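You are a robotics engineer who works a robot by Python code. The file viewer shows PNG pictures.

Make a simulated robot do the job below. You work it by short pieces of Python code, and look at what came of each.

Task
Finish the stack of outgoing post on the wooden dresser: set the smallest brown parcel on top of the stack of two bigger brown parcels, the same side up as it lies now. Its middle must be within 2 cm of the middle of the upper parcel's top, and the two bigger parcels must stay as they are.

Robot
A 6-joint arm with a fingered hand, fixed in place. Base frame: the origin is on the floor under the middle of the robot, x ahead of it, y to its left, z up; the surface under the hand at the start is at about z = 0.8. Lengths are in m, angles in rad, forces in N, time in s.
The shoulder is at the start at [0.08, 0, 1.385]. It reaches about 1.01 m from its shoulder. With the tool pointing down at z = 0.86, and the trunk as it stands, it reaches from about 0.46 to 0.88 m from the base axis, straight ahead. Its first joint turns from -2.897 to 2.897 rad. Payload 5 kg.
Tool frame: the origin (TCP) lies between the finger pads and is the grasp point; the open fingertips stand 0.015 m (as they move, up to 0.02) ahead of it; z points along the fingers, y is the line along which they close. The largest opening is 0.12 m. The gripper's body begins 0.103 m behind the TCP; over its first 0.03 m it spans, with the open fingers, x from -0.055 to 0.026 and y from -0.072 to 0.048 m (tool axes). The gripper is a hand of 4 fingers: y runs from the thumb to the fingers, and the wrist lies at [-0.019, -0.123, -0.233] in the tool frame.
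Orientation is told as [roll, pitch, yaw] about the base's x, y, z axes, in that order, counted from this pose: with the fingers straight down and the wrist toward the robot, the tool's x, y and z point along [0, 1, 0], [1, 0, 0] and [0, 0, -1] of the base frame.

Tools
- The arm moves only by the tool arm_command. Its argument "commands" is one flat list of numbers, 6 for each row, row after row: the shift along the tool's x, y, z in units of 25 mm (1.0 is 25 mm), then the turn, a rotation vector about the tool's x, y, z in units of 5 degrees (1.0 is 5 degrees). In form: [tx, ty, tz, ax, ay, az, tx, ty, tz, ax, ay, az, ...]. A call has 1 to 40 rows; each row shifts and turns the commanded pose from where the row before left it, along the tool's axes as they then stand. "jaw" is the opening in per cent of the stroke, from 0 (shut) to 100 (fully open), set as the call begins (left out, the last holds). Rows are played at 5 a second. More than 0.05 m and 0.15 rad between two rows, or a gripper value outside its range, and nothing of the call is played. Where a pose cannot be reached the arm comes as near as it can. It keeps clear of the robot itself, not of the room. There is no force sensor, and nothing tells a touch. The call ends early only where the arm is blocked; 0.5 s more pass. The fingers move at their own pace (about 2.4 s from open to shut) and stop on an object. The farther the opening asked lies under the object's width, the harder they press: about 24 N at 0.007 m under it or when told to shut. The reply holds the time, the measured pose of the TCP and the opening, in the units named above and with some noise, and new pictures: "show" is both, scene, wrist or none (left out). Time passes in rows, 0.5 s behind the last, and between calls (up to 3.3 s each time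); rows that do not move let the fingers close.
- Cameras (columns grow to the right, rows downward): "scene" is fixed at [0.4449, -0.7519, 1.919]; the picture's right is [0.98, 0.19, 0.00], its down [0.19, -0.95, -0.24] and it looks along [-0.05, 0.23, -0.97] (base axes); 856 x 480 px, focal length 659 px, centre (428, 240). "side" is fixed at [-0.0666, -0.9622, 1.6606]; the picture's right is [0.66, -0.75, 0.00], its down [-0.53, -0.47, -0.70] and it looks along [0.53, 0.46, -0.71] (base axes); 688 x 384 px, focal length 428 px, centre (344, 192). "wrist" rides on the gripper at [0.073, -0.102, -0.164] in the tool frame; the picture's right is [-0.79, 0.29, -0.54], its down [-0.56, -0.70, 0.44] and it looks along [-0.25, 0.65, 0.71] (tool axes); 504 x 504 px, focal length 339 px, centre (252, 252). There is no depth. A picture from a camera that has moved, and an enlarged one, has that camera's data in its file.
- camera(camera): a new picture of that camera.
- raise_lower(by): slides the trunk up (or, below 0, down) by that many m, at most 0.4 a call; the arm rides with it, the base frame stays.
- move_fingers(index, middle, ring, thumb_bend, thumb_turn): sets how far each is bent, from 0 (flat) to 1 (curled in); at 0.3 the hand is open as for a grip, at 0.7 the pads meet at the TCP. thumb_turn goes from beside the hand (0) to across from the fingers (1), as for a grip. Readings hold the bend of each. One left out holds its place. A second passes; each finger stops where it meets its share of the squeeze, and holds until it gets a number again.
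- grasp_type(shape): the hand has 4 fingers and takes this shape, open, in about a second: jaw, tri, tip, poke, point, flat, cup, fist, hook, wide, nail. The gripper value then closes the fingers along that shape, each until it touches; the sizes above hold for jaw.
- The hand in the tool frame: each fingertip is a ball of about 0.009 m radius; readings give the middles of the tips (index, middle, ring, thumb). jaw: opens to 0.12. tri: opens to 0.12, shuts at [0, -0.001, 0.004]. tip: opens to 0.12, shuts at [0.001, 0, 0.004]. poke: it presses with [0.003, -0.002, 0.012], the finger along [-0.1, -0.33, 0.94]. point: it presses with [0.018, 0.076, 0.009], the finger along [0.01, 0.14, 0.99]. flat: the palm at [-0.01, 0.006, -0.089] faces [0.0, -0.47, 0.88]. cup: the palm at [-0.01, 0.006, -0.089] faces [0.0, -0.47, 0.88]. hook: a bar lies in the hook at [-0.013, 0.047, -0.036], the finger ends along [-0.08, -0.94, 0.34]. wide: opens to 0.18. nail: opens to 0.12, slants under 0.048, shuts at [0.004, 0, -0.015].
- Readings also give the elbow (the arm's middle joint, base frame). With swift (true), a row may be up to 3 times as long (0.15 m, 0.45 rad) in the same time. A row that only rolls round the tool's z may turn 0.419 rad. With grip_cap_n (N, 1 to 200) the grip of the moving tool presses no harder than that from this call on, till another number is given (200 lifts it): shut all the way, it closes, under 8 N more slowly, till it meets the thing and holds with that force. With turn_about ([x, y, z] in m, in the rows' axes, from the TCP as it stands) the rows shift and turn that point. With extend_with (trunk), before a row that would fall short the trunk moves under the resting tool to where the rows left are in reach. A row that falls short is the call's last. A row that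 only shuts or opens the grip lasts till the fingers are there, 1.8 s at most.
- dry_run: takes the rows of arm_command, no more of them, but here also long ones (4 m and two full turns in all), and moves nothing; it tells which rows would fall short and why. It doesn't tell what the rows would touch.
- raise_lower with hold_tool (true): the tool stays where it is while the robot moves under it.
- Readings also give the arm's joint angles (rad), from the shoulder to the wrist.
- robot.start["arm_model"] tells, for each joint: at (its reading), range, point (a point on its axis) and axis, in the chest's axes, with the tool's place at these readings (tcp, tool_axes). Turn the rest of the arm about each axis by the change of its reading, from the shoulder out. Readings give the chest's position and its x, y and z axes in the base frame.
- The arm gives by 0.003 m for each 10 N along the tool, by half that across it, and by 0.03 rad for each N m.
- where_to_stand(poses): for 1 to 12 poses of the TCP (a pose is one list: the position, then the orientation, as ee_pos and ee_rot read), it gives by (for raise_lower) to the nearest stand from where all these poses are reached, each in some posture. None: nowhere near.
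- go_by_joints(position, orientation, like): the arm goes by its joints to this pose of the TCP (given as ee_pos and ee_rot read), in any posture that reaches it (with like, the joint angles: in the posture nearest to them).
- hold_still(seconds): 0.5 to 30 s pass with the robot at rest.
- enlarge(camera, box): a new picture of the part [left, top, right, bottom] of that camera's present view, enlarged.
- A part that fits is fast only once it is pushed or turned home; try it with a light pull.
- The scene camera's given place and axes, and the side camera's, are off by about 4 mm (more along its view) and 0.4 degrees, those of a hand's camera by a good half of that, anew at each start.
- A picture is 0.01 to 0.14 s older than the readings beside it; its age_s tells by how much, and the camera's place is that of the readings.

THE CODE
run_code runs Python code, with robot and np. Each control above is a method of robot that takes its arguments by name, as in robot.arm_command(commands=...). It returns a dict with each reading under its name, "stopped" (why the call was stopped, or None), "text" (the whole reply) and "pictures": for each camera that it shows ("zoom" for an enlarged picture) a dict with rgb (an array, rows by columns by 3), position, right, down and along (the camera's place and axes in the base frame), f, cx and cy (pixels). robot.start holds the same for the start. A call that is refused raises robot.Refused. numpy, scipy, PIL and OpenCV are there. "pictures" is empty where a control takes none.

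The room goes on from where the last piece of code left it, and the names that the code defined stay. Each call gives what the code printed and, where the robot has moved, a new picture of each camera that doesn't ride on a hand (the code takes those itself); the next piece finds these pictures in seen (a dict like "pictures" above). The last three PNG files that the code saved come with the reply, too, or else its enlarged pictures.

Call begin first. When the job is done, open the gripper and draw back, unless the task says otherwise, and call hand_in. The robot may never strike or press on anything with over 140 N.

Request:
begin()

```text
The code runs in /workdir/runs/start0.
t: 0.0
ee_pos: [0.6375, -0.3232, 1.1841]
ee_rot: [0.001, -0.001, 0.0]
gripper_width: 0.1195
shape: jaw
bend: [0.3, 0.3, 0.3, 0.3, 0.97]
fingertips: [[0.0085, 0.0679, 0.005], [-0.0144, 0.0695, 0.0053], [-0.0364, 0.0693, -0.0002], [-0.0002, -0.0691, 0.002]]
joint angles: [0.667, 0.869, 0.0, 1.698, 0.421, -1.997, -0.377]
elbow: [0.3432, -0.2069, 1.1528]
trunk travel left (down, up): [-0.664, 0.176]
chest position: [0.0003, 0.0002, 1.386]
chest axes: [[1.0, 0.0, -0.0001], [0.0, 1.0, 0.0001], [0.0001, -0.0001, 1.0]]
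at 0 s; pictures: scene, side
```

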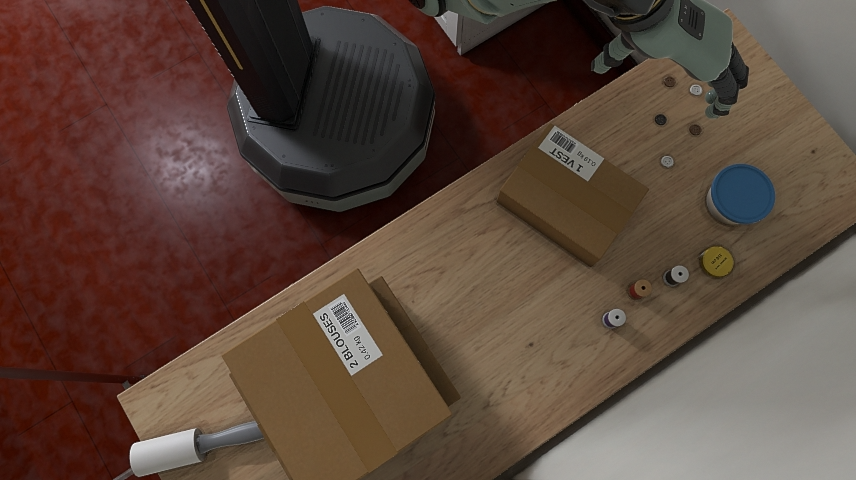

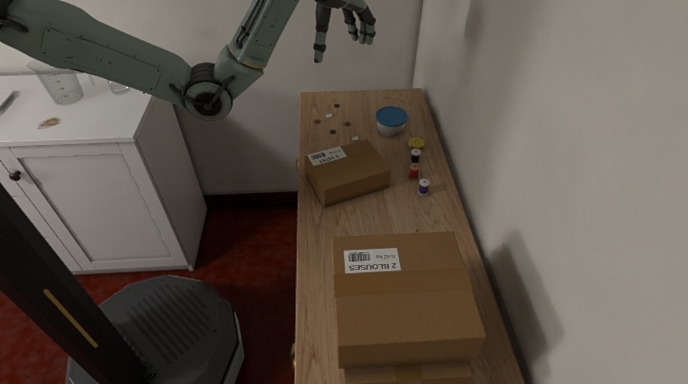

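```python
import numpy as np, json
from PIL import Image
print(robot.start.keys())
print(robot.start['arm_model'])
P0=robot.start['pictures']
for k,v in P0.items():
    print(k,{a:(b if a!='rgb' else b.shape) for a,b in v.items()})
z1=robot.enlarge(camera='scene',box=[480,100,680,290])
z2=robot.enlarge(camera='side',box=[285,120,425,220])
z3=robot.enlarge(camera='scene',box=[200,250,490,480])
for z in (z1,z2,z3):
    print({a:(b if a!='rgb' else b.shape) for a,b in z['pictures']['zoom'].items()})
```

```text
dict_keys(['stopped', 'text', 't', 'ee_pos', 'ee_rot', 'gripper_width', 'shape', 'bend', 'fingertips', 'joint angles', 'elbow', 'trunk travel left (down, up)', 'chest position', 'chest axes', 'pictures', 'arm_model'])
{'at': [0.66619, 0.86987, 0.0, 1.69768, 0.42062, -1.99735, -0.37751], 'range': [[-2.86234, 2.86234], [-1.15192, 2.16421], [0.0, 0.0], [0.03491, 2.56563], [-2.86234, 2.86234], [-2.00713, 2.00713], [-3.00197, 3.00197]], 'point': [[0.0799, 0.0002, 0.1051], [0.0799, 0.0002, 0.0001], [0.1532, -0.0575, -0.0787], [0.3441, -0.2075, -0.2329], [0.4161, -0.2641, -0.1625], [0.5148, -0.3416, 0.0315], [0.5569, -0.3417, -0.0244]], 'axis': [[0.0001, -0.0001, -1.0], [-0.618, -0.7862, 0.0], [0.0, 0.0, 0.0], [-0.618, -0.7862, 0.0], [0.4268, -0.3355, 0.8398], [-0.2946, -0.9296, -0.2216], [0.6018, -0.0003, -0.7986]], 'slides': [False, False, False, False, False, False, False], 'tcp': [0.6377, -0.3223, -0.2015], 'tool_axes': [[0.0002, 1.0, -0.0003], [1.0, -0.0002, 0.0], [0.0, -0.0003, -1.0]]}
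scene {'position': array([ 0.4449, -0.7519,  1.919 ]), 'right': array([0.9814, 0.1921, 0.    ]), 'down': array([ 0.1867, -0.9537, -0.236 ]), 'along': array([-0.0453,  0.2316, -0.9718]), 'f': 659.4, 'cx': 428.0, 'cy': 240.0, 'age_s': 0.019, 'rgb': (480, 856, 3)}
wrist {'position': array([ 0.5367, -0.2504,  1.3484]), 'right': array([ 0.2879, -0.7891,  0.5426]), 'down': array([-0.701 , -0.5596, -0.442 ]), 'along': array([ 0.6525, -0.2531, -0.7143]), 'f': 338.7, 'cx': 252.0, 'cy': 252.0, 'age_s': 0.038, 'rgb': (504, 504, 3)}
side {'position': array([-0.0666, -0.9622,  1.6606]), 'right': array([ 0.6608, -0.7505,  0.    ]), 'down': array([-0.5337, -0.4699, -0.7031]), 'along': array([ 0.5277,  0.4646, -0.7111]), 'f': 428.1, 'cx': 344.0, 'cy': 192.0, 'age_s': 0.02, 'rgb': (384, 688, 3)}
{'position': array([ 0.4449, -0.7519,  1.919 ]), 'right': array([0.9814, 0.1921, 0.    ]), 'down': array([ 0.1867, -0.9537, -0.236 ]), 'along': array([-0.0453,  0.2316, -0.9718]), 'f': 1665.8, 'cx': 44.0, 'cy': 353.7, 'age_s': 0.019, 'rgb': (480, 856, 3)}
{'position': array([-0.0666, -0.9622,  1.6606]), 'right': array([ 0.6608, -0.7505,  0.    ]), 'down': array([-0.5337, -0.4699, -0.7031]), 'along': array([ 0.5277,  0.4646, -0.7111]), 'f': 1643.8, 'cx': 301.8, 'cy': 276.5, 'age_s': 0.02, 'rgb': (384, 688, 3)}
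{'position': array([ 0.4449, -0.7519,  1.919 ]), 'right': array([0.9814, 0.1921, 0.    ]), 'down': array([ 0.1867, -0.9537, -0.236 ]), 'along': array([-0.0453,  0.2316, -0.9718]), 'f': 1376.1, 'cx': 601.2, 'cy': -20.9, 'age_s': 0.019, 'rgb': (480, 856, 3)}
at 0 s; pictures: 002_zoom.png, 003_zoom.png, 004_zoom.png
```

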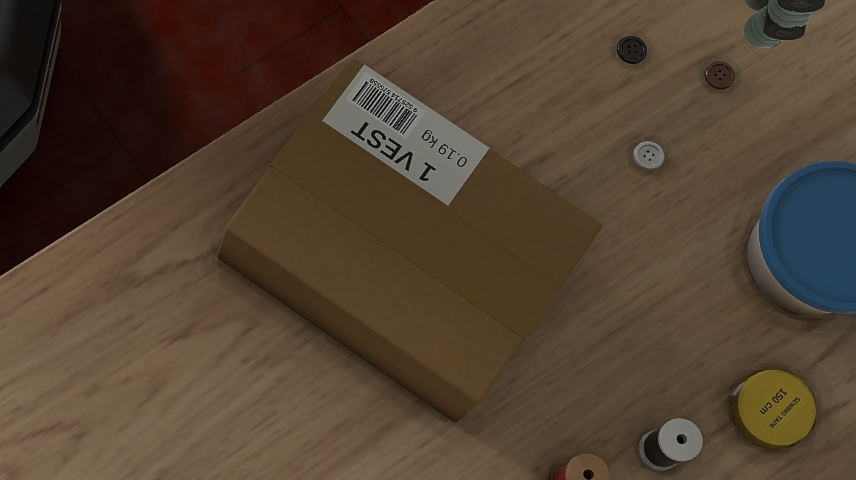

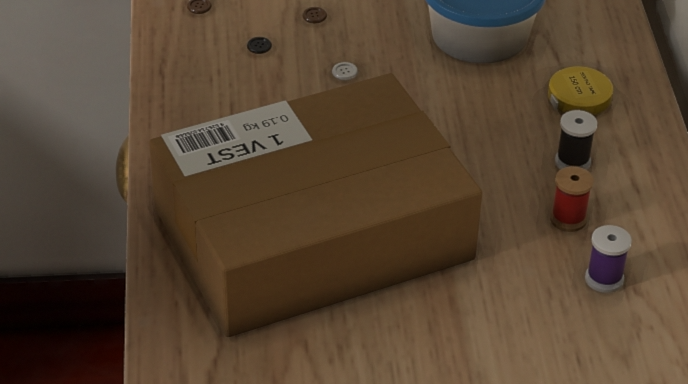

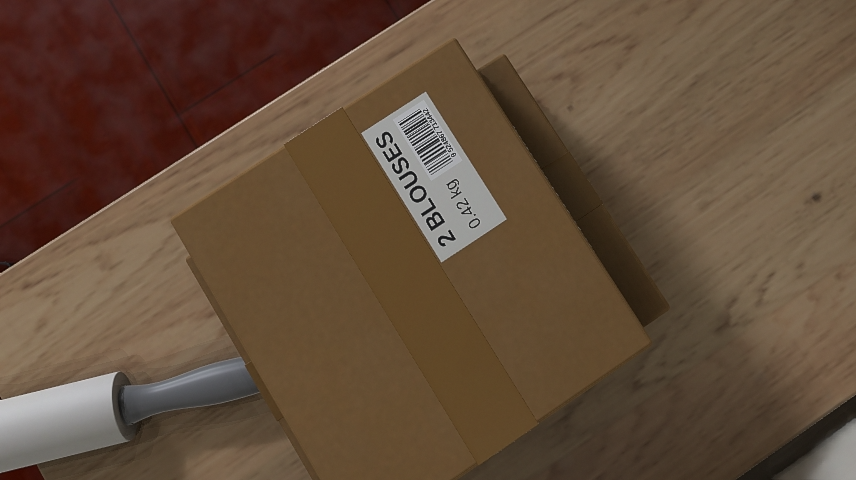

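```python
z4=robot.enlarge(camera='side',box=[310,215,510,384])
Z1,Z2,Z3,Z4=[z['pictures']['zoom'] for z in (z1,z2,z3,z4)]
def ray(c,u,v):
    d=np.array(c['along'])+np.array(c['right'])*(u-c['cx'])/c['f']+np.array(c['down'])*(v-c['cy'])/c['f']
    return np.array(c['position']),d/np.linalg.norm(d)
def tri(*obs):
    A=np.zeros((3,3));b=np.zeros(3);rs=[]
    for c,u,v in obs:
        p,d=ray(c,u,v);M=np.eye(3)-np.outer(d,d);A+=M;b+=M@p;rs.append((p,M))
    x=np.linalg.solve(A,b)
    return x,[float(np.linalg.norm(M@(x-p))) for p,M in rs]
def onz(c,u,v,z):
    p,d=ray(c,u,v);return p+d*(z-p[2])/d[2]
def proj(c,x):
    r=np.array(x)-c['position'];zz=r@c['along']
    return np.array([c['cx']+c['f']*(r@c['right'])/zz,c['cy']+c['f']*(r@c['down'])/zz])
np.set_printoptions(precision=4,suppress=True)
for n,a,b in [('A',(356,58),(150,139)),('B',(602,226),(392,73)),('C',(474,401),(481,190)),('D',(225,231),(226,270)),('Db',(218,257),(227,336)),('Cb',(457,422),(476,258)),('btnW',(648,155),(344,70)),('btnK',(631,49),(259,45)),('btnB',(719,75),(314,15)),('lab1',(366,66),(162,136)),('lab2',(489,148),(287,101)),('lab3',(448,206),(312,140)),('lab4',(323,121),(185,176))]:
    print(n,*tri((Z1,*a),(Z2,*b)))
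Image.fromarray(P0['wrist']['rgb']).save('w.png')
Image.fromarray(Z4['rgb']).save('z4.png')
```

```text
A [ 0.566  -0.252   0.8534] [0.0007614484690536283, 0.0007614484690536649]
B [ 0.7449 -0.3413  0.8567] [0.000507513423758985, 0.0005075134237587347]
C [ 0.6756 -0.4789  0.8633] [0.0012938120859510497, 0.001293812085951217]
D [ 0.4981 -0.3943  0.8591] [0.0008802115149520709, 0.0008802115149520376]
Db [ 0.5001 -0.3902  0.7875] [0.0009494806539211354, 0.0009494806539211433]
Cb [ 0.6825 -0.4763  0.7876] [0.001311338594782775, 0.001311338594782942]
btnW [ 0.7907 -0.2548  0.7877] [0.0004556653534677215, 0.00045566535346782105]
btnK [ 0.7703 -0.1746  0.7857] [0.0008900776274622169, 0.0008900776274622591]
btnB [ 0.8357 -0.1818  0.7849] [0.00038321144171764, 0.0003832114417177464]
lab1 [ 0.5735 -0.2571  0.8545] [0.0008822567464106791, 0.0008822567464107329]
lab2 [ 0.6638 -0.3021  0.8575] [0.0014914985565175395, 0.0014914985565176123]
lab3 [ 0.6418 -0.3477  0.8578] [0.0007291621462986008, 0.0007291621462985523]
lab4 [ 0.5505 -0.3038  0.8572] [0.0009607214632569357, 0.0009607214632568551]
at 0 s; pictures: w.png, z4.png
```

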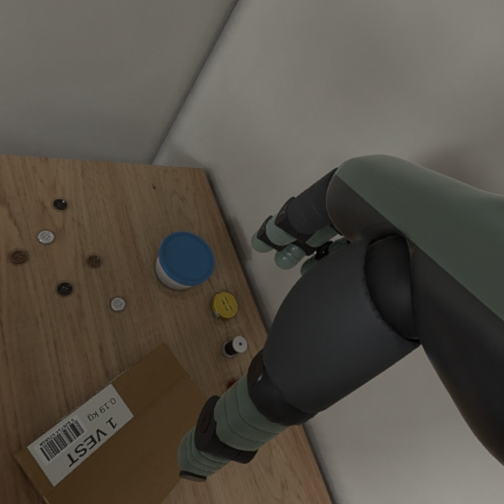

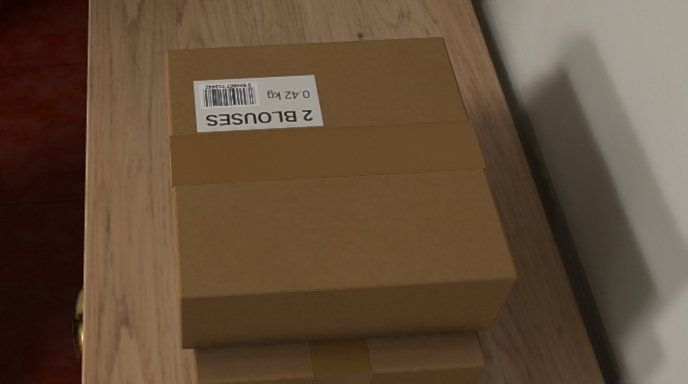

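```python
S={}
for n,a,b in [('A',(457,39),(166,50)),('B',(650,342),(443,37)),('D',(171,220),(181,298)),('lab1',(426,92),(193,81)),('lab2',(507,218),(314,75)),('lab3',(441,262),(324,126)),('lab4',(361,133),(197,132)),('t1',(344,107),(170,136)),('t2',(284,145),(173,186)),('t3',(539,423),(470,120)),('t4',(477,465),(486,169))]:
    S[n]=tri((Z3,*a),(Z4,*b)); print(n,*S[n])
print('C',onz(Z4,517,278,0.5*(S['A'][0][2]+S['B'][0][2])))
r=robot.grasp_type(shape='wide')
print(r['text'])
z=robot.enlarge(camera='side',box=[280,0,420,80])
w=robot.camera(camera='wrist')
Image.fromarray(w['pictures']['wrist']['rgb']).save('w.png')
Image.fromarray(z['pictures']['zoom']['rgb']).save('z.png')
```

```text
A [ 0.3142 -0.5935  0.9995] [0.0008502797029209849, 0.0008502797029212225]
B [ 0.4801 -0.7659  1.0049] [0.0026085421059619876, 0.0026085421059618974]
D [ 0.1563 -0.7502  0.9995] [0.0027784274470928085, 0.002778427447092818]
lab1 [ 0.3025 -0.6342  1.0031] [0.001550424785954843, 0.0015504247859547033]
lab2 [ 0.3735 -0.7062  1.0041] [0.002284378474985926, 0.0022843784749858767]
lab3 [ 0.3373 -0.7425  1.0043] [0.0025833251009007865, 0.0025833251009007574]
lab4 [ 0.2663 -0.6698  1.0035] [0.0019585790494050055, 0.0019585790494050406]
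t1 [ 0.2506 -0.6548  1.0007] [0.0020283562842926843, 0.0020283562842925615]
t2 [ 0.2178 -0.6876  1.0023] [0.002216078972754936, 0.0022160789727547134]
t3 [ 0.42   -0.8279  1.0044] [0.002193246363019909, 0.00219324636301986]
t4 [ 0.3869 -0.8603  1.0058] [0.0025418527629354677, 0.0025418527629354373]
C [ 0.3257 -0.9235  1.0022]
t: 0.9
ee_pos: [0.6375, -0.3232, 1.1842]
ee_rot: [0.001, -0.001, 0.0]
gripper_width: 0.1778
shape: wide
bend: [0.15, 0.17, 0.15, 0.0, 1.0]
fingertips: [[0.0079, 0.0985, -0.0182], [-0.0138, 0.0963, -0.0166], [-0.0358, 0.0962, -0.019], [0.0018, -0.1, -0.0182]]
joint angles: [0.667, 0.869, 0.0, 1.698, 0.421, -1.997, -0.377]
elbow: [0.3432, -0.2069, 1.1528]
trunk travel left (down, up): [-0.664, 0.176]
chest position: [0.0003, 0.0002, 1.386]
chest axes: [[1.0, 0.0, -0.0001], [0.0, 1.0, 0.0001], [0.0001, -0.0001, 1.0]]
at 1 s; pictures: scene, side, w.png, z.png
```

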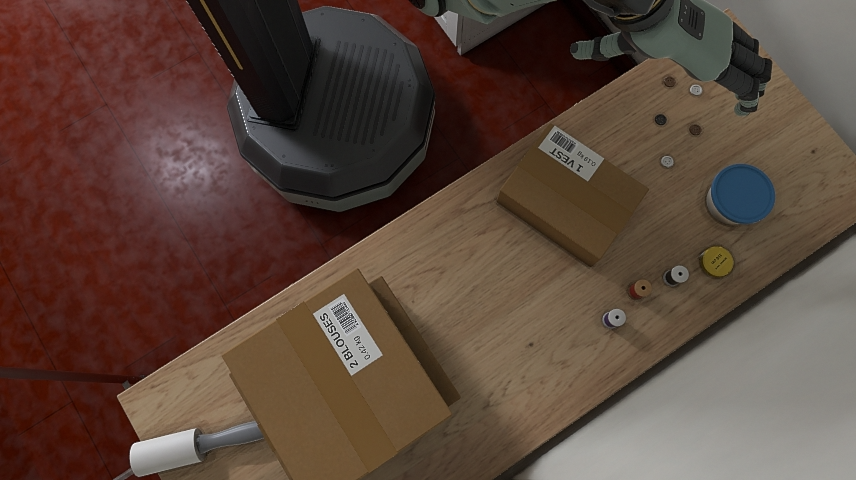

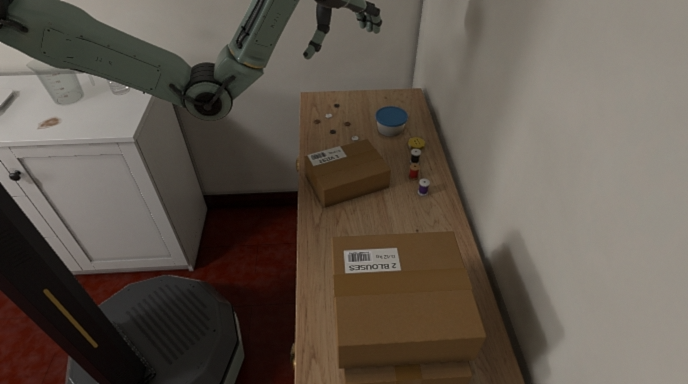

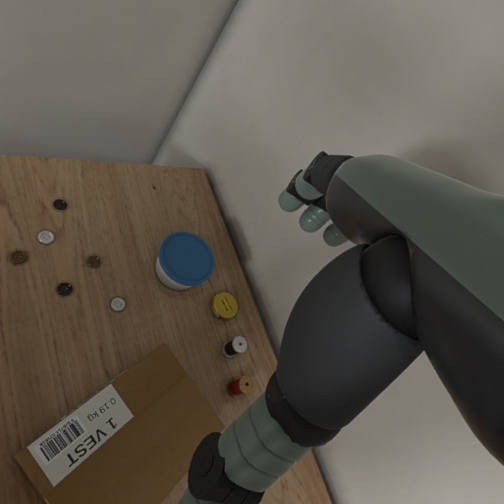

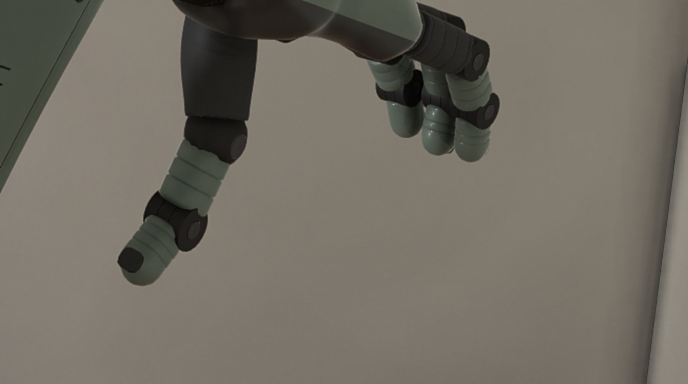

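```python
from scipy.spatial.transform import Rotation as Rot
from scipy.optimize import least_squares
R0=np.array([[0,1,0],[1,0,0],[0,0,-1.]])
def Rof(rpy): return Rot.from_euler('xyz',rpy).as_matrix()@R0
def rpyof(R): return Rot.from_matrix(R@R0.T).as_euler('xyz')
am=robot.start['arm_model']
def fk(q,chest=np.array([0,0,1.386])):
    T=np.eye(4);pts=[]
    for i in range(7):
        a=np.array(am['axis'][i]);p=np.array(am['point'][i])
        pts.append((T@np.r_[p,1])[:3]+chest)
        if np.linalg.norm(a)<.5: continue
        Ri=Rot.from_rotvec(a/np.linalg.norm(a)*(q[i]-am['at'][i])).as_matrix()
        Ti=np.eye(4);Ti[:3,:3]=Ri;Ti[:3,3]=p-Ri@p
        T=T@Ti
    return (T@np.r_[am['tcp'],1])[:3]+chest,T[:3,:3]@np.array(am['tool_axes']).T,pts
lo=np.array([r[0] for r in am['range']]);hi=np.array([r[1] for r in am['range']])
idx=[0,1,3,4,5,6]
def ik(p,R,q0,chest=np.array([0,0,1.386])):
    def f(x):
        q=np.zeros(7);q[idx]=x
        pp,RR,_=fk(q,chest)
        return np.r_[pp-p,0.3*Rot.from_matrix(RR@R.T).as_rotvec()]
    s=least_squares(f,np.clip(np.array(q0)[idx],lo[idx]+1e-3,hi[idx]-1e-3),bounds=(lo[idx],hi[idx]))
    q=np.zeros(7);q[idx]=s.x
    return q,np.linalg.norm(s.fun)
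q0=np.array(am['at'])
for name,p,yaws in [('pick',[0.621,-0.367,0.82],[-116,64]),('pickhi',[0.621,-0.367,1.10],[-116,64]),('place',[0.319,-0.758,1.035],[-136,-116,-46,44]),('placehi',[0.319,-0.758,1.12],[-136,-116,-46,44])]:
    for y in yaws:
        q,e=ik(np.array(p),Rof([0,0,np.radians(y)]),q0)
        print(name,y,q,round(e,4),'elbow',fk(q)[2][3])
print(robot.where_to_stand(poses=[[0.621,-0.367,0.82,0,0,np.radians(-116)],[0.621,-0.367,1.12,0,0,np.radians(-116)],[0.319,-0.758,1.035,0,0,np.radians(-136)],[0.319,-0.758,1.12,0,0,np.radians(-136)]])['text'])
# dresser edges and wall
sc=P0['scene']
for uv in [(118,396),(580,102),(505,478),(855,225)]: print(onz(sc,*uv,0.785))
```

```text
pick -116 [ 0.4057  0.6912  0.      0.8636 -0.6449 -1.587   1.6188] 0.0 elbow [ 0.3457 -0.114   1.0971]
pick 64 [ 0.7653  1.0297  0.      0.2082  0.6114 -1.444  -2.0217] 0.0189 elbow [ 0.3459 -0.2554  1.2096]
pickhi -116 [ 0.4061  0.8605  0.      1.3204 -0.7758 -2.0071  1.1873] 0.0328 elbow [ 0.3866 -0.1317  1.1499]
pickhi 64 [ 0.7641  1.1633  0.      0.7095  0.6946 -2.0071 -1.6129] 0.0227 elbow [ 0.3608 -0.269   1.2603]
place -136 [ 1.1259  1.1539  0.      0.5635 -0.6092 -1.4984  1.2243] 0.0 elbow [ 0.2468 -0.3499  1.2566]
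place -116 [ 1.1638  0.9908  0.      0.9073 -0.4773 -1.4559  0.808 ] 0.0 elbow [ 0.2231 -0.332   1.1953]
place -46 [ 1.3691  0.9961  0.      0.8963  0.3381 -1.3396 -0.5501] 0.0 elbow [ 0.1526 -0.3552  1.1973]
place 44 [ 1.3838  1.3474  0.      0.2082  0.5416 -1.683  -2.1035] 0.0979 elbow [ 0.1553 -0.3983  1.3336]
placehi -136 [ 1.1259  1.217   0.      0.6781 -0.6092 -1.6443  1.1227] 0.0 elbow [ 0.25   -0.3566  1.2813]
placehi -116 [ 1.1637  1.0806  0.      0.9759 -0.4741 -1.5968  0.7354] 0.0 elbow [ 0.2293 -0.3463  1.2285]
placehi -46 [ 1.3691  1.0853  0.      0.9658  0.3299 -1.4894 -0.4975] 0.0 elbow [ 0.1557 -0.3702  1.2303]
placehi 44 [ 1.386   1.4494  0.      0.2081  0.5584 -1.7818 -2.0474] 0.0929 elbow [ 0.155  -0.4016  1.3752]
by: None
[-0.0655 -0.845   0.785 ]
[ 0.6193 -0.1674  0.785 ]
[ 0.5915 -0.8487  0.785 ]
[ 1.1325 -0.3087  0.785 ]
at 1 s; pictures: scene, side
```

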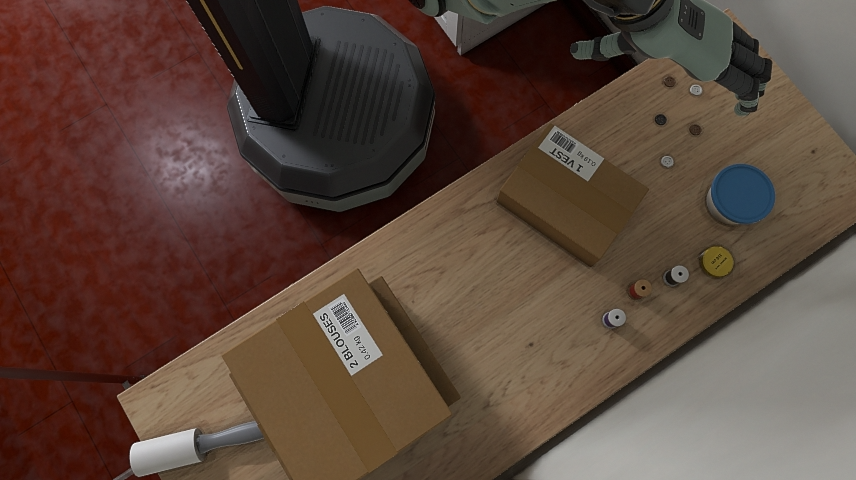

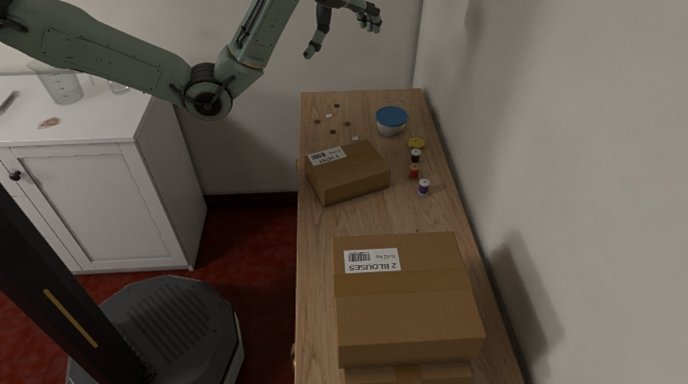

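```python
for ps in [[0.621,-0.367,0.82,0,0,np.radians(-116)],[0.621,-0.367,1.0,0,0,np.radians(-116)],[0.621,-0.367,1.12,0,0,np.radians(-116)],[0.319,-0.758,1.035,0,0,np.radians(-136)],[0.319,-0.758,1.12,0,0,np.radians(-136)],[0.319,-0.758,1.035,0,0,np.radians(-46)]]:
    print(np.round(ps,3),robot.where_to_stand(poses=[ps])['text'])
last=r
def pose(rd): return np.array(rd['ee_pos']),Rof(rd['ee_rot'])
def rows(p0,Ra,p1,Rb,step=0.015,astep=0.06,ease=True):
    rv=Rot.from_matrix(Ra.T@Rb).as_rotvec()
    n=max(1,int(np.ceil(max(np.linalg.norm(p1-p0)/step,np.linalg.norm(rv)/astep))))
    w=np.ones(n)
    if ease and n>=3:
        w=np.r_[0.35,0.7,np.ones(n-1),0.7,0.35]
    s=np.r_[0,np.cumsum(w)/w.sum()]
    out=[]
    for a,b in zip(s[:-1],s[1:]):
        Ri=Ra@Rot.from_rotvec(rv*a).as_matrix()
        out.append(np.r_[Ri.T@((p1-p0)*(b-a))/0.025,rv*(b-a)/np.radians(5)])
    return np.array(out)
def plan(p,rpy,**k):
    p0,Ra=pose(last)
    return rows(p0,Ra,np.array(p,float),Rof(rpy),**k)
def dry(p,rpy,**k):
    rw=plan(p,rpy,**k);print(len(rw),robot.dry_run(commands=[float(x) for x in rw.ravel()])['text'])
def brief(rd):
    print({k:rd[k] for k in ['t','stopped','ee_pos','ee_rot','gripper_width','bend','fingertips','joint angles','chest position']})
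def go(p,rpy,step=0.015,astep=0.06,**kw):
    global last
    rw=plan(p,rpy,step=step,astep=astep)
    assert len(rw)<=40,len(rw)
    last=robot.arm_command(commands=[float(x) for x in rw.ravel()],**kw);brief(last);return last
dry([0.60,-0.42,1.02],[0,0,np.radians(-49)])
```

```text
[ 0.621 -0.367  0.82   0.     0.    -2.025] by: -0.2
[ 0.621 -0.367  1.     0.     0.    -2.025] by: 0.0
[ 0.621 -0.367  1.12   0.     0.    -2.025] by: 0.1
[ 0.319 -0.758  1.035  0.     0.    -2.374] by: None
[ 0.319 -0.758  1.12   0.     0.    -2.374] by: None
[ 0.319 -0.758  1.035  0.     0.    -0.803] by: -0.1
18 every row is in reach
fingertips at the last pose, as now bent (base frame): [[0.671, -0.488, 1.037], [0.653, -0.501, 1.035], [0.636, -0.515, 1.038], [0.536, -0.342, 1.037]]
at 1 s; pictures: scene, side
```

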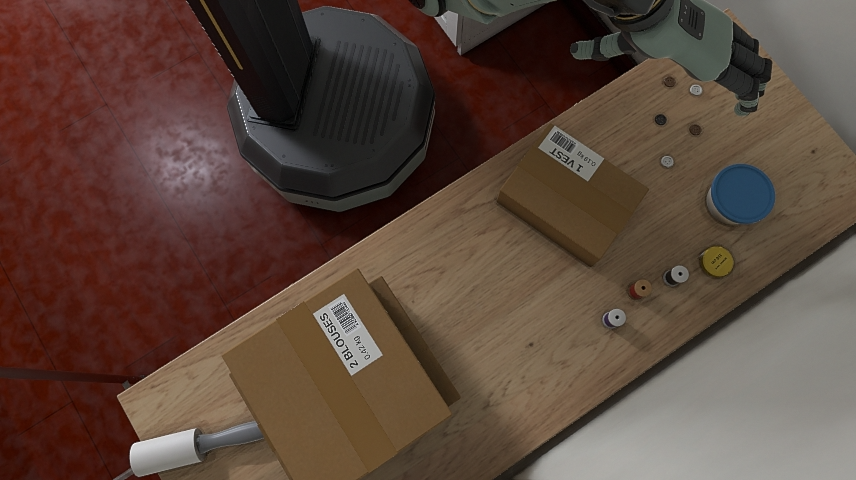

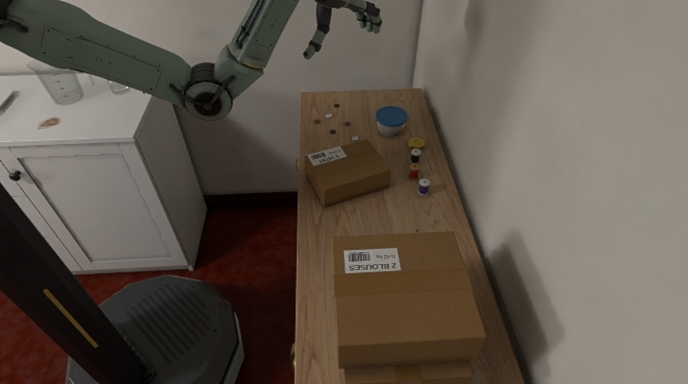

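```python
go([0.60,-0.42,1.02],[0,0,np.radians(-49)])
def zoom_at(cam,x,half,name=None):
    c=P0[cam];u,v=proj(c,x);H,W=c['rgb'].shape[:2]
    hw=half*W/H
    l=int(np.clip(u-hw,0,W-2*hw));t=int(np.clip(v-half,0,H-2*half))
    z=robot.enlarge(camera=cam,box=[l,t,int(l+2*hw),int(t+2*half)])['pictures']['zoom']
    if name: Image.fromarray(z['rgb']).save(name)
    return z
def wrist(name='w.png'):
    w=robot.camera(camera='wrist')['pictures']['wrist'];Image.fromarray(w['rgb']).save(name);return w
Ha=zoom_at('side',[0.60,-0.42,1.08],48,'a.png')
Hb=zoom_at('scene',[0.60,-0.42,1.08],90,'b.png')
W1=wrist()
```

```text
{'t': 4.8, 'stopped': None, 'ee_pos': [0.6, -0.4189, 1.0191], 'ee_rot': [0.005, 0.002, -0.851], 'gripper_width': 0.1798, 'bend': [0.14, 0.16, 0.12, 0.0, 1.0], 'fingertips': [[0.0082, 0.098, -0.0189], [-0.0136, 0.0988, -0.0181], [-0.0362, 0.0997, -0.0235], [0.0008, -0.1012, -0.0202]], 'joint angles': [0.675, 0.583, 0.0, 1.676, -0.101, -1.623, 0.138], 'chest position': [0.0004, 0.0, 1.386]}
at 5 s; pictures: scene, side, a.png, b.png, w.png
```

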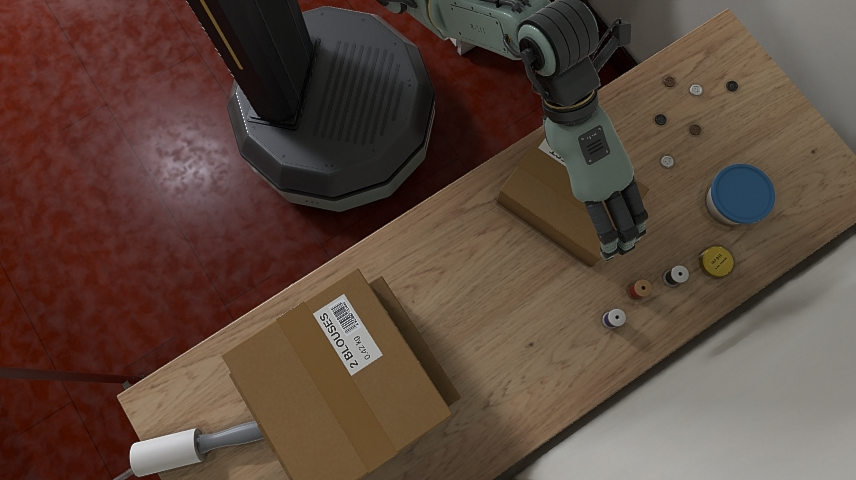

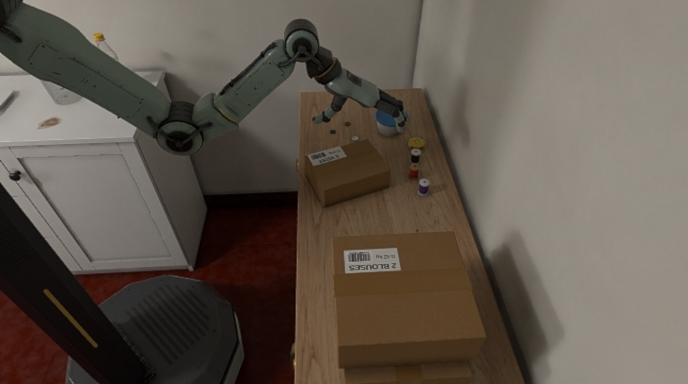

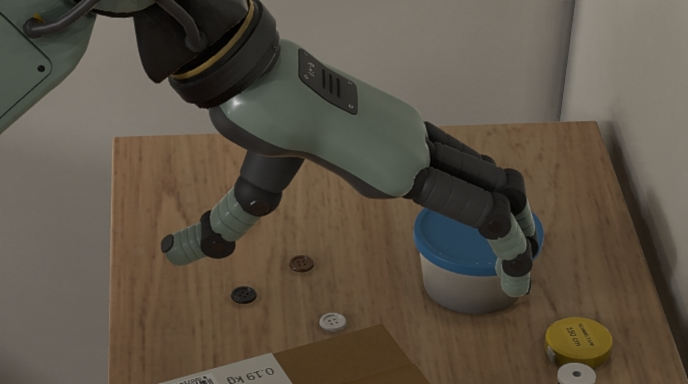

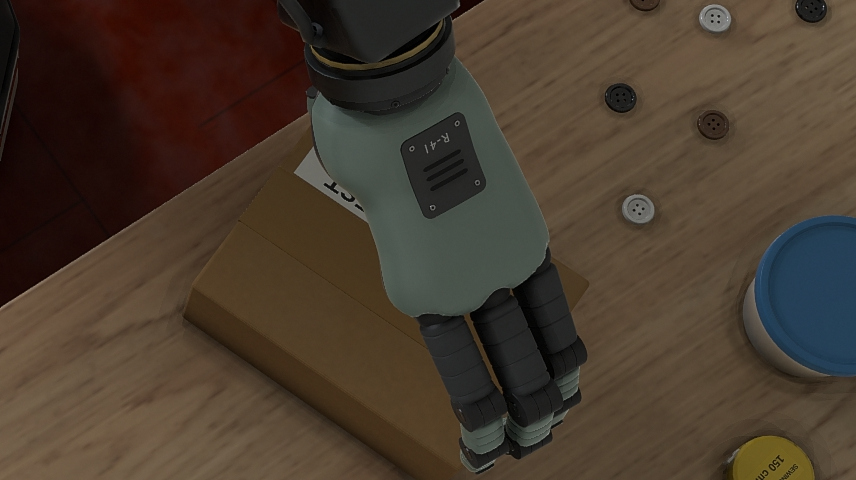

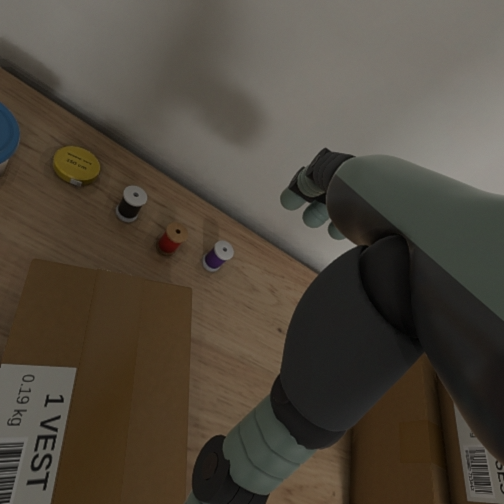

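```python
def intool(c,u,v,x,rd):
    p,d=ray(c,u,v);t,R=pose(rd)
    p=R.T@(p-t);d=R.T@d
    return p+d*(x-p[0])/d[0]
for n,uv,x in [('thumb tip',(177,251),0),('thumb dip',(217,236),0),('thumb pip',(257,194),0),('thumb base',(280,150),0),('ring tip',(515,283),-.036),('ring dip',(516,257),-.036),('ring pip',(494,215),-.036),('ring mcp',(418,183),-.036)]:
    print(n,intool(Ha,*uv,x,last))
t,R=pose(last)
print([proj(Ha,t+R@np.array(f)) for f in last['fingertips']])
last=robot.arm_command(commands=[0]*6*3,jaw=86);brief(last)
Hc=zoom_at('side',[0.60,-0.42,1.08],48,'a.png');rc=last
last=robot.arm_command(commands=[0]*6*3,jaw=75);brief(last)
Hd=zoom_at('side',[0.60,-0.42,1.08],48,'b.png');rdd=last
```

```text
thumb tip [ 0.     -0.1006 -0.0197]
thumb dip [-0.     -0.0758 -0.0309]
thumb pip [ 0.     -0.0512 -0.0613]
thumb base [ 0.     -0.0376 -0.0917]
ring tip [-0.036   0.1023 -0.0235]
ring dip [-0.036   0.1011 -0.0425]
ring pip [-0.036   0.0856 -0.072 ]
ring mcp [-0.036   0.0407 -0.0935]
[array([500.7696, 245.1046]), array([505.0188, 267.6182]), array([510.6608, 283.2443]), array([176.064, 249.626])]
{'t': 6.8, 'stopped': None, 'ee_pos': [0.6002, -0.4176, 1.0189], 'ee_rot': [0.003, 0.002, -0.85], 'gripper_width': 0.1551, 'bend': [0.23, 0.22, 0.2, 0.0, 1.0], 'fingertips': [[0.0078, 0.0869, -0.0078], [-0.0144, 0.086, -0.0061], [-0.0357, 0.0864, -0.0112], [0.0, -0.087, -0.0086]], 'joint angles': [0.675, 0.583, 0.0, 1.677, -0.103, -1.623, 0.138], 'chest position': [0.0003, 0.0002, 1.386]}
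{'t': 8.6, 'stopped': None, 'ee_pos': [0.6002, -0.4176, 1.0189], 'ee_rot': [0.003, 0.002, -0.85], 'gripper_width': 0.1355, 'bend': [0.28, 0.27, 0.26, 0.15, 0.97], 'fingertips': [[0.0076, 0.0758, -0.001], [-0.0136, 0.0766, -0.0004], [-0.0352, 0.0769, -0.0042], [-0.0002, -0.077, -0.0013]], 'joint angles': [0.675, 0.583, 0.0, 1.677, -0.103, -1.623, 0.138], 'chest position': [0.0003, 0.0002, 1.386]}
at 9 s; pictures: scene, side, a.png, b.png
```

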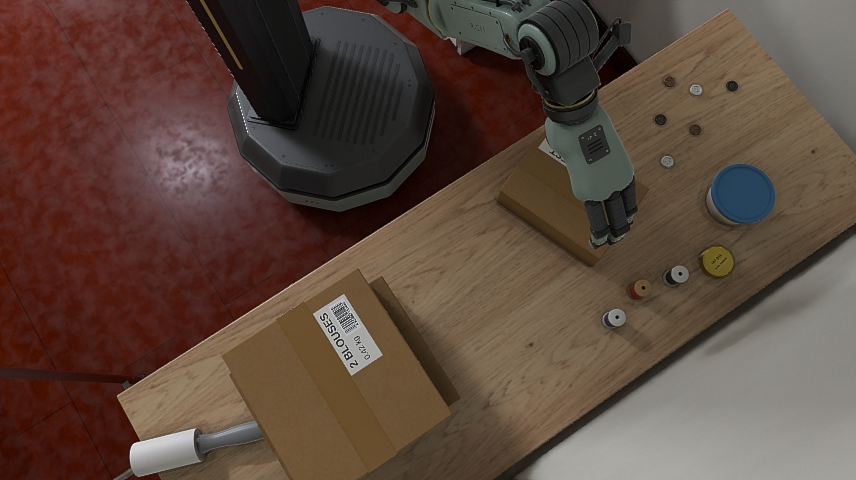

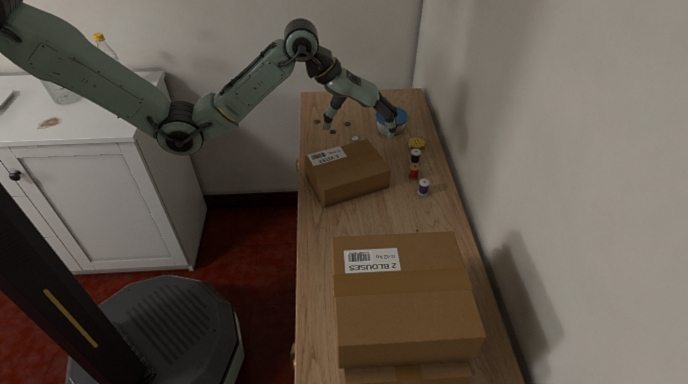

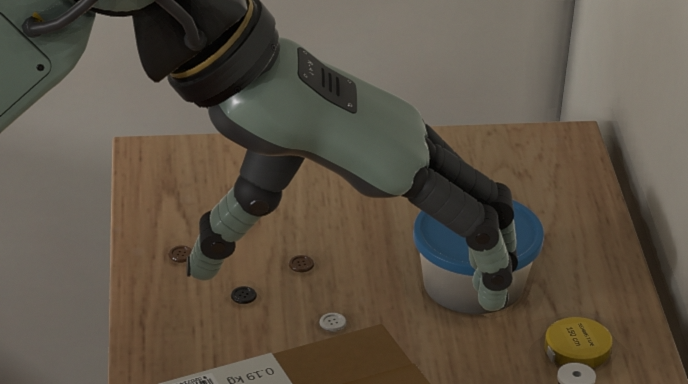

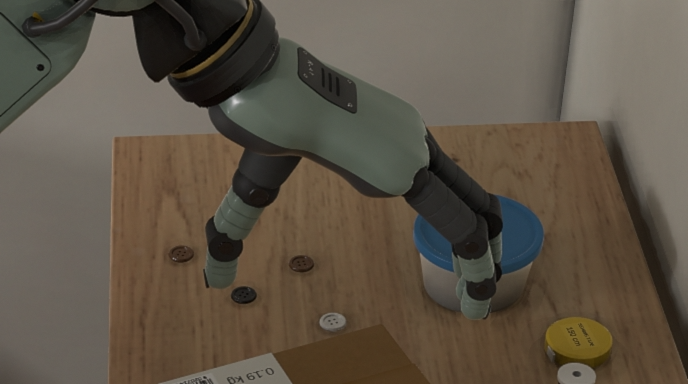

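```python
cfg={}
for nm,(f,tb) in {'a':(0.0,0.2),'b':(0.08,0.3),'c':(0.13,0.4)}.items():
    last=robot.move_fingers(index=f,middle=f,ring=f,thumb_bend=tb,thumb_turn=1.0);brief(last)
    cfg[nm]=(last,zoom_at('side',[0.60,-0.42,1.08],48,nm+'.png'))
```

```text
{'t': 9.8, 'stopped': None, 'ee_pos': [0.6002, -0.4176, 1.0189], 'ee_rot': [0.003, 0.0, -0.85], 'gripper_width': 0.1722, 'bend': [0.07, 0.12, 0.05, 0.27, 0.97], 'fingertips': [[0.0142, 0.107, -0.0199], [-0.0137, 0.1069, -0.0105], [-0.0419, 0.11, -0.0231], [0.0004, -0.0791, -0.0012]], 'joint angles': [0.675, 0.583, 0.0, 1.677, -0.103, -1.623, 0.138], 'chest position': [0.0003, 0.0002, 1.386]}
{'t': 10.8, 'stopped': None, 'ee_pos': [0.6002, -0.4176, 1.0189], 'ee_rot': [0.003, 0.002, -0.85], 'gripper_width': 0.1615, 'bend': [0.08, 0.08, 0.08, 0.32, 1.0], 'fingertips': [[0.0132, 0.1044, -0.0182], [-0.014, 0.1136, -0.0109], [-0.0407, 0.1062, -0.0178], [0.0, -0.0703, 0.002]], 'joint angles': [0.675, 0.583, 0.0, 1.677, -0.103, -1.623, 0.138], 'chest position': [0.0003, 0.0002, 1.386]}
{'t': 12.1, 'stopped': None, 'ee_pos': [0.6002, -0.4176, 1.0188], 'ee_rot': [0.003, 0.002, -0.85], 'gripper_width': 0.1502, 'bend': [0.13, 0.13, 0.13, 0.15, 1.0], 'fingertips': [[0.0122, 0.0971, -0.012], [-0.0147, 0.1042, -0.0055], [-0.0391, 0.0988, -0.0131], [-0.0011, -0.0669, 0.0022]], 'joint angles': [0.675, 0.583, 0.0, 1.677, -0.103, -1.623, 0.138], 'chest position': [0.0003, 0.0002, 1.386]}
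at 12 s; pictures: scene, side, a.png, b.png, c.png
```

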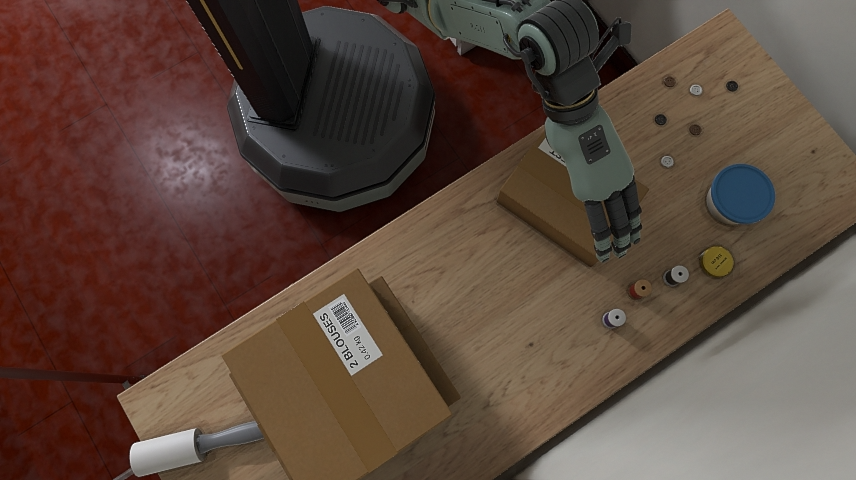

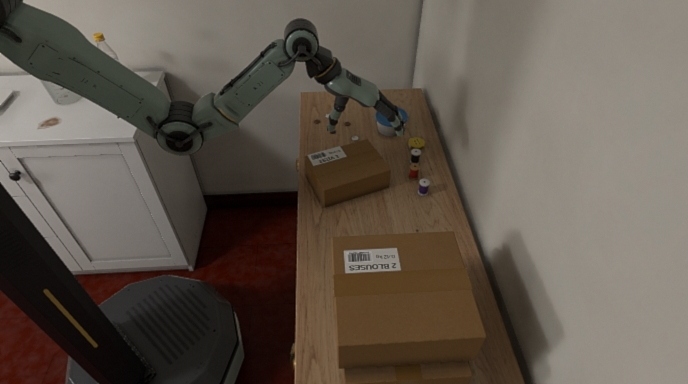

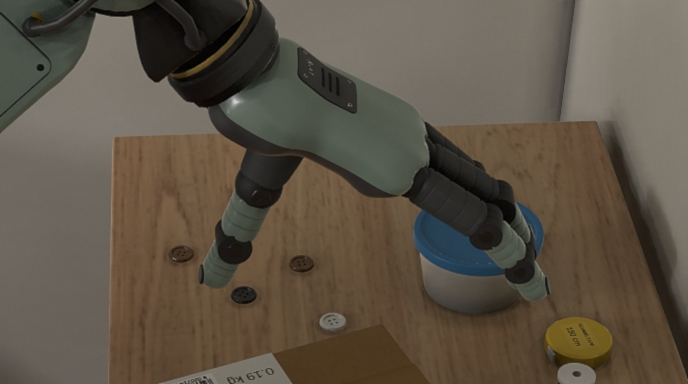

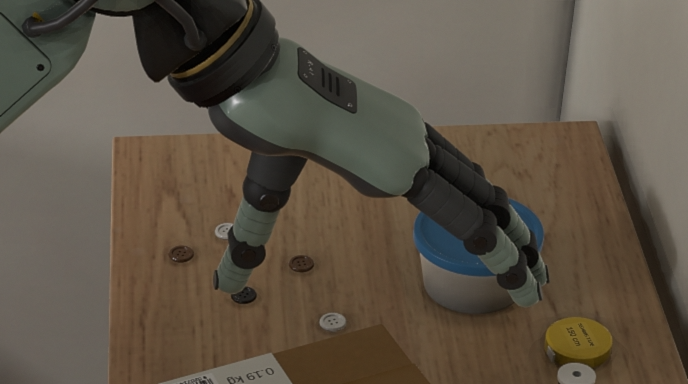

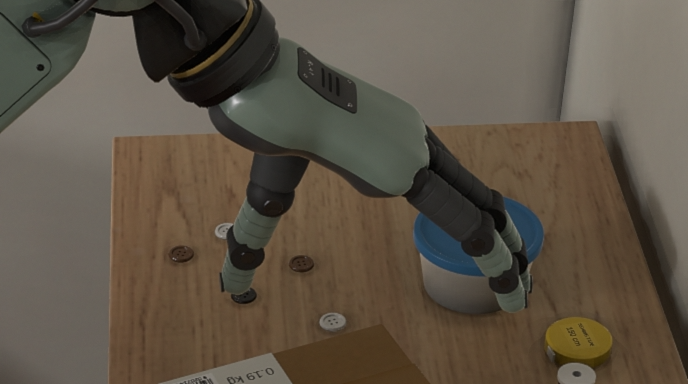

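```python
for n,uv,x in [('thumb tip',(204,264),0),('thumb dip',(217,236),0),('thumb pip',(257,194),0),('ring tip',(493,295),-.036),('ring dip',(496,271),-.036),('ring pip',(483,228),-.036)]:
    print(86,n,intool(Hc,*uv,x,rc))
for n,uv,x in [('thumb tip',(221,273),0),('thumb dip',(224,239),0),('thumb pip',(256,190),0),('ring tip',(476,305),-.036),('ring dip',(481,280),-.036),('ring pip',(470,238),-.036)]:
    print(75,n,intool(Hd,*uv,x,rdd))
last=robot.grasp_type(shape='wide');last=robot.hold_still(seconds=1.0);brief(last)
# better parcel corners from three views
W=W1
for n,a,b,w in [('B',(602,226),(392,73),(32,259)),('C',(474,401),(481,190),(192,288)),('lab2',(489,148),(287,101),(1,364)),('lab3',(448,206),(312,140),(76,368))]:
    print(n,*tri((Z1,*a),(Z2,*b),(W,*w)), tri((Z1,*a),(W,*w))[0])
dry([0.621,-0.367,0.96],[0,0,np.radians(-116)])
```

```text
86 thumb tip [-0.     -0.0836 -0.0095]
86 thumb dip [ 0.     -0.075  -0.0304]
86 thumb pip [-0.     -0.0504 -0.0607]
86 ring tip [-0.036   0.091  -0.0138]
86 ring dip [-0.036   0.0912 -0.0315]
86 ring pip [-0.036   0.081  -0.0622]
75 thumb tip [ 0.     -0.0733 -0.0027]
75 thumb dip [ 0.     -0.0708 -0.0282]
75 thumb pip [ 0.     -0.051  -0.0635]
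75 ring tip [-0.036   0.0814 -0.0063]
75 ring dip [-0.036   0.0829 -0.0249]
75 ring pip [-0.036   0.074  -0.0552]
{'t': 14.0, 'stopped': None, 'ee_pos': [0.6002, -0.4176, 1.0188], 'ee_rot': [0.003, 0.002, -0.85], 'gripper_width': 0.1797, 'bend': [0.14, 0.15, 0.12, 0.0, 1.0], 'fingertips': [[0.0079, 0.0991, -0.019], [-0.0149, 0.0991, -0.0178], [-0.0359, 0.0992, -0.0236], [0.0013, -0.1009, -0.0195]], 'joint angles': [0.675, 0.583, 0.0, 1.677, -0.103, -1.623, 0.138], 'chest position': [0.0003, 0.0002, 1.386]}
B [ 0.7386 -0.3454  0.8621] [0.004750724183567882, 0.0010566758193300927, 0.005244524018405305] [ 0.7382 -0.345   0.8622]
C [ 0.6715 -0.4811  0.8678] [0.003193422129088867, 0.0017950597639868385, 0.0030764017538150693] [ 0.6707 -0.4798  0.8702]
lab2 [ 0.6562 -0.3081  0.8665] [0.005792997515848292, 0.002482095590613077, 0.005597591147578895] [ 0.6542 -0.3083  0.8747]
lab3 [ 0.6341 -0.3538  0.868 ] [0.00587517459212413, 0.001987911519102695, 0.0052072559131831125] [ 0.6331 -0.3535  0.8753]
23 every row is in reach
fingertips at the last pose, as now bent (base frame): [[0.585, -0.461, 0.979], [0.565, -0.452, 0.978], [0.545, -0.443, 0.983], [0.666, -0.278, 0.979]]
at 14 s; pictures: scene, side
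```

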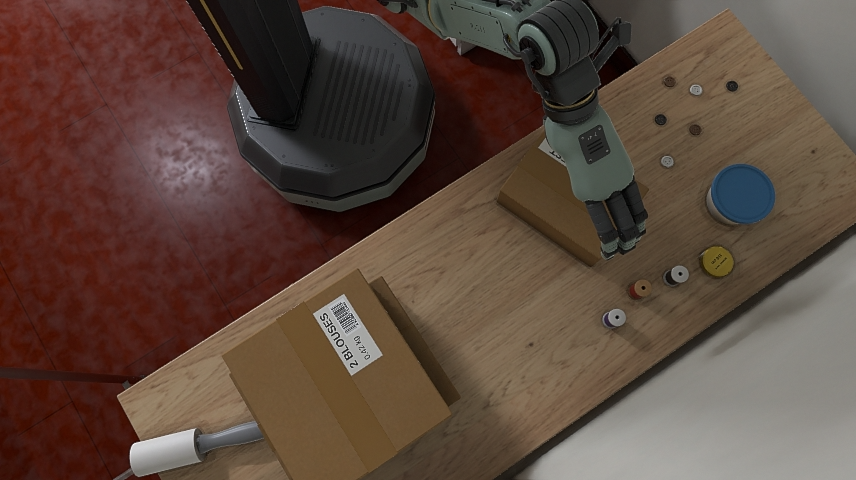

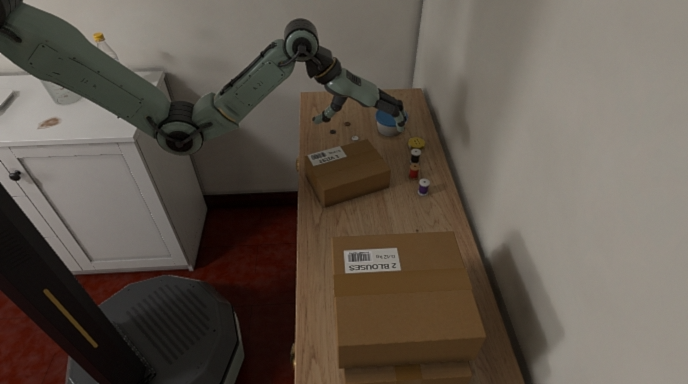

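```python
rW1=rc
go([0.58,-0.36,1.06],[0,0,np.radians(-20)])
W2=wrist('a.png');rW2=last
go([0.60,-0.40,1.03],[0,0,np.radians(-80)])
W3=wrist('b.png');rW3=last
go([0.621,-0.367,0.96],[0,0,np.radians(-116)])
W4=wrist('c.png');rW4=last
```

```text
{'t': 16.6, 'stopped': None, 'ee_pos': [0.5787, -0.3619, 1.0612], 'ee_rot': [-0.007, -0.005, -0.355], 'gripper_width': 0.1797, 'bend': [0.14, 0.15, 0.12, 0.0, 1.0], 'fingertips': [[0.0079, 0.0991, -0.019], [-0.0149, 0.0991, -0.0178], [-0.0359, 0.0992, -0.0236], [0.0013, -0.1009, -0.0195]], 'joint angles': [0.726, 0.569, 0.0, 1.854, 0.222, -1.798, -0.253], 'chest position': [0.0003, 0.0003, 1.386]}
{'t': 21.2, 'stopped': None, 'ee_pos': [0.601, -0.3998, 1.0282], 'ee_rot': [-0.002, 0.002, -1.395], 'gripper_width': 0.1797, 'bend': [0.14, 0.15, 0.12, 0.0, 1.0], 'fingertips': [[0.0079, 0.0991, -0.019], [-0.0149, 0.0991, -0.0178], [-0.0359, 0.0992, -0.0236], [0.0013, -0.1009, -0.0195]], 'joint angles': [0.531, 0.625, 0.0, 1.63, -0.485, -1.777, 0.644], 'chest position': [0.0003, 0.0004, 1.386]}
{'t': 24.2, 'stopped': None, 'ee_pos': [0.6214, -0.3658, 0.9621], 'ee_rot': [-0.003, 0.001, -2.024], 'gripper_width': 0.1797, 'bend': [0.14, 0.15, 0.12, 0.0, 1.0], 'fingertips': [[0.0079, 0.0991, -0.019], [-0.0149, 0.0991, -0.0178], [-0.0359, 0.0992, -0.0236], [0.0013, -0.1009, -0.0195]], 'joint angles': [0.403, 0.724, 0.0, 1.223, -0.688, -1.902, 1.374], 'chest position': [0.0004, 0.0003, 1.386]}
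at 24 s; pictures: scene, side, a.png, b.png, c.png
```

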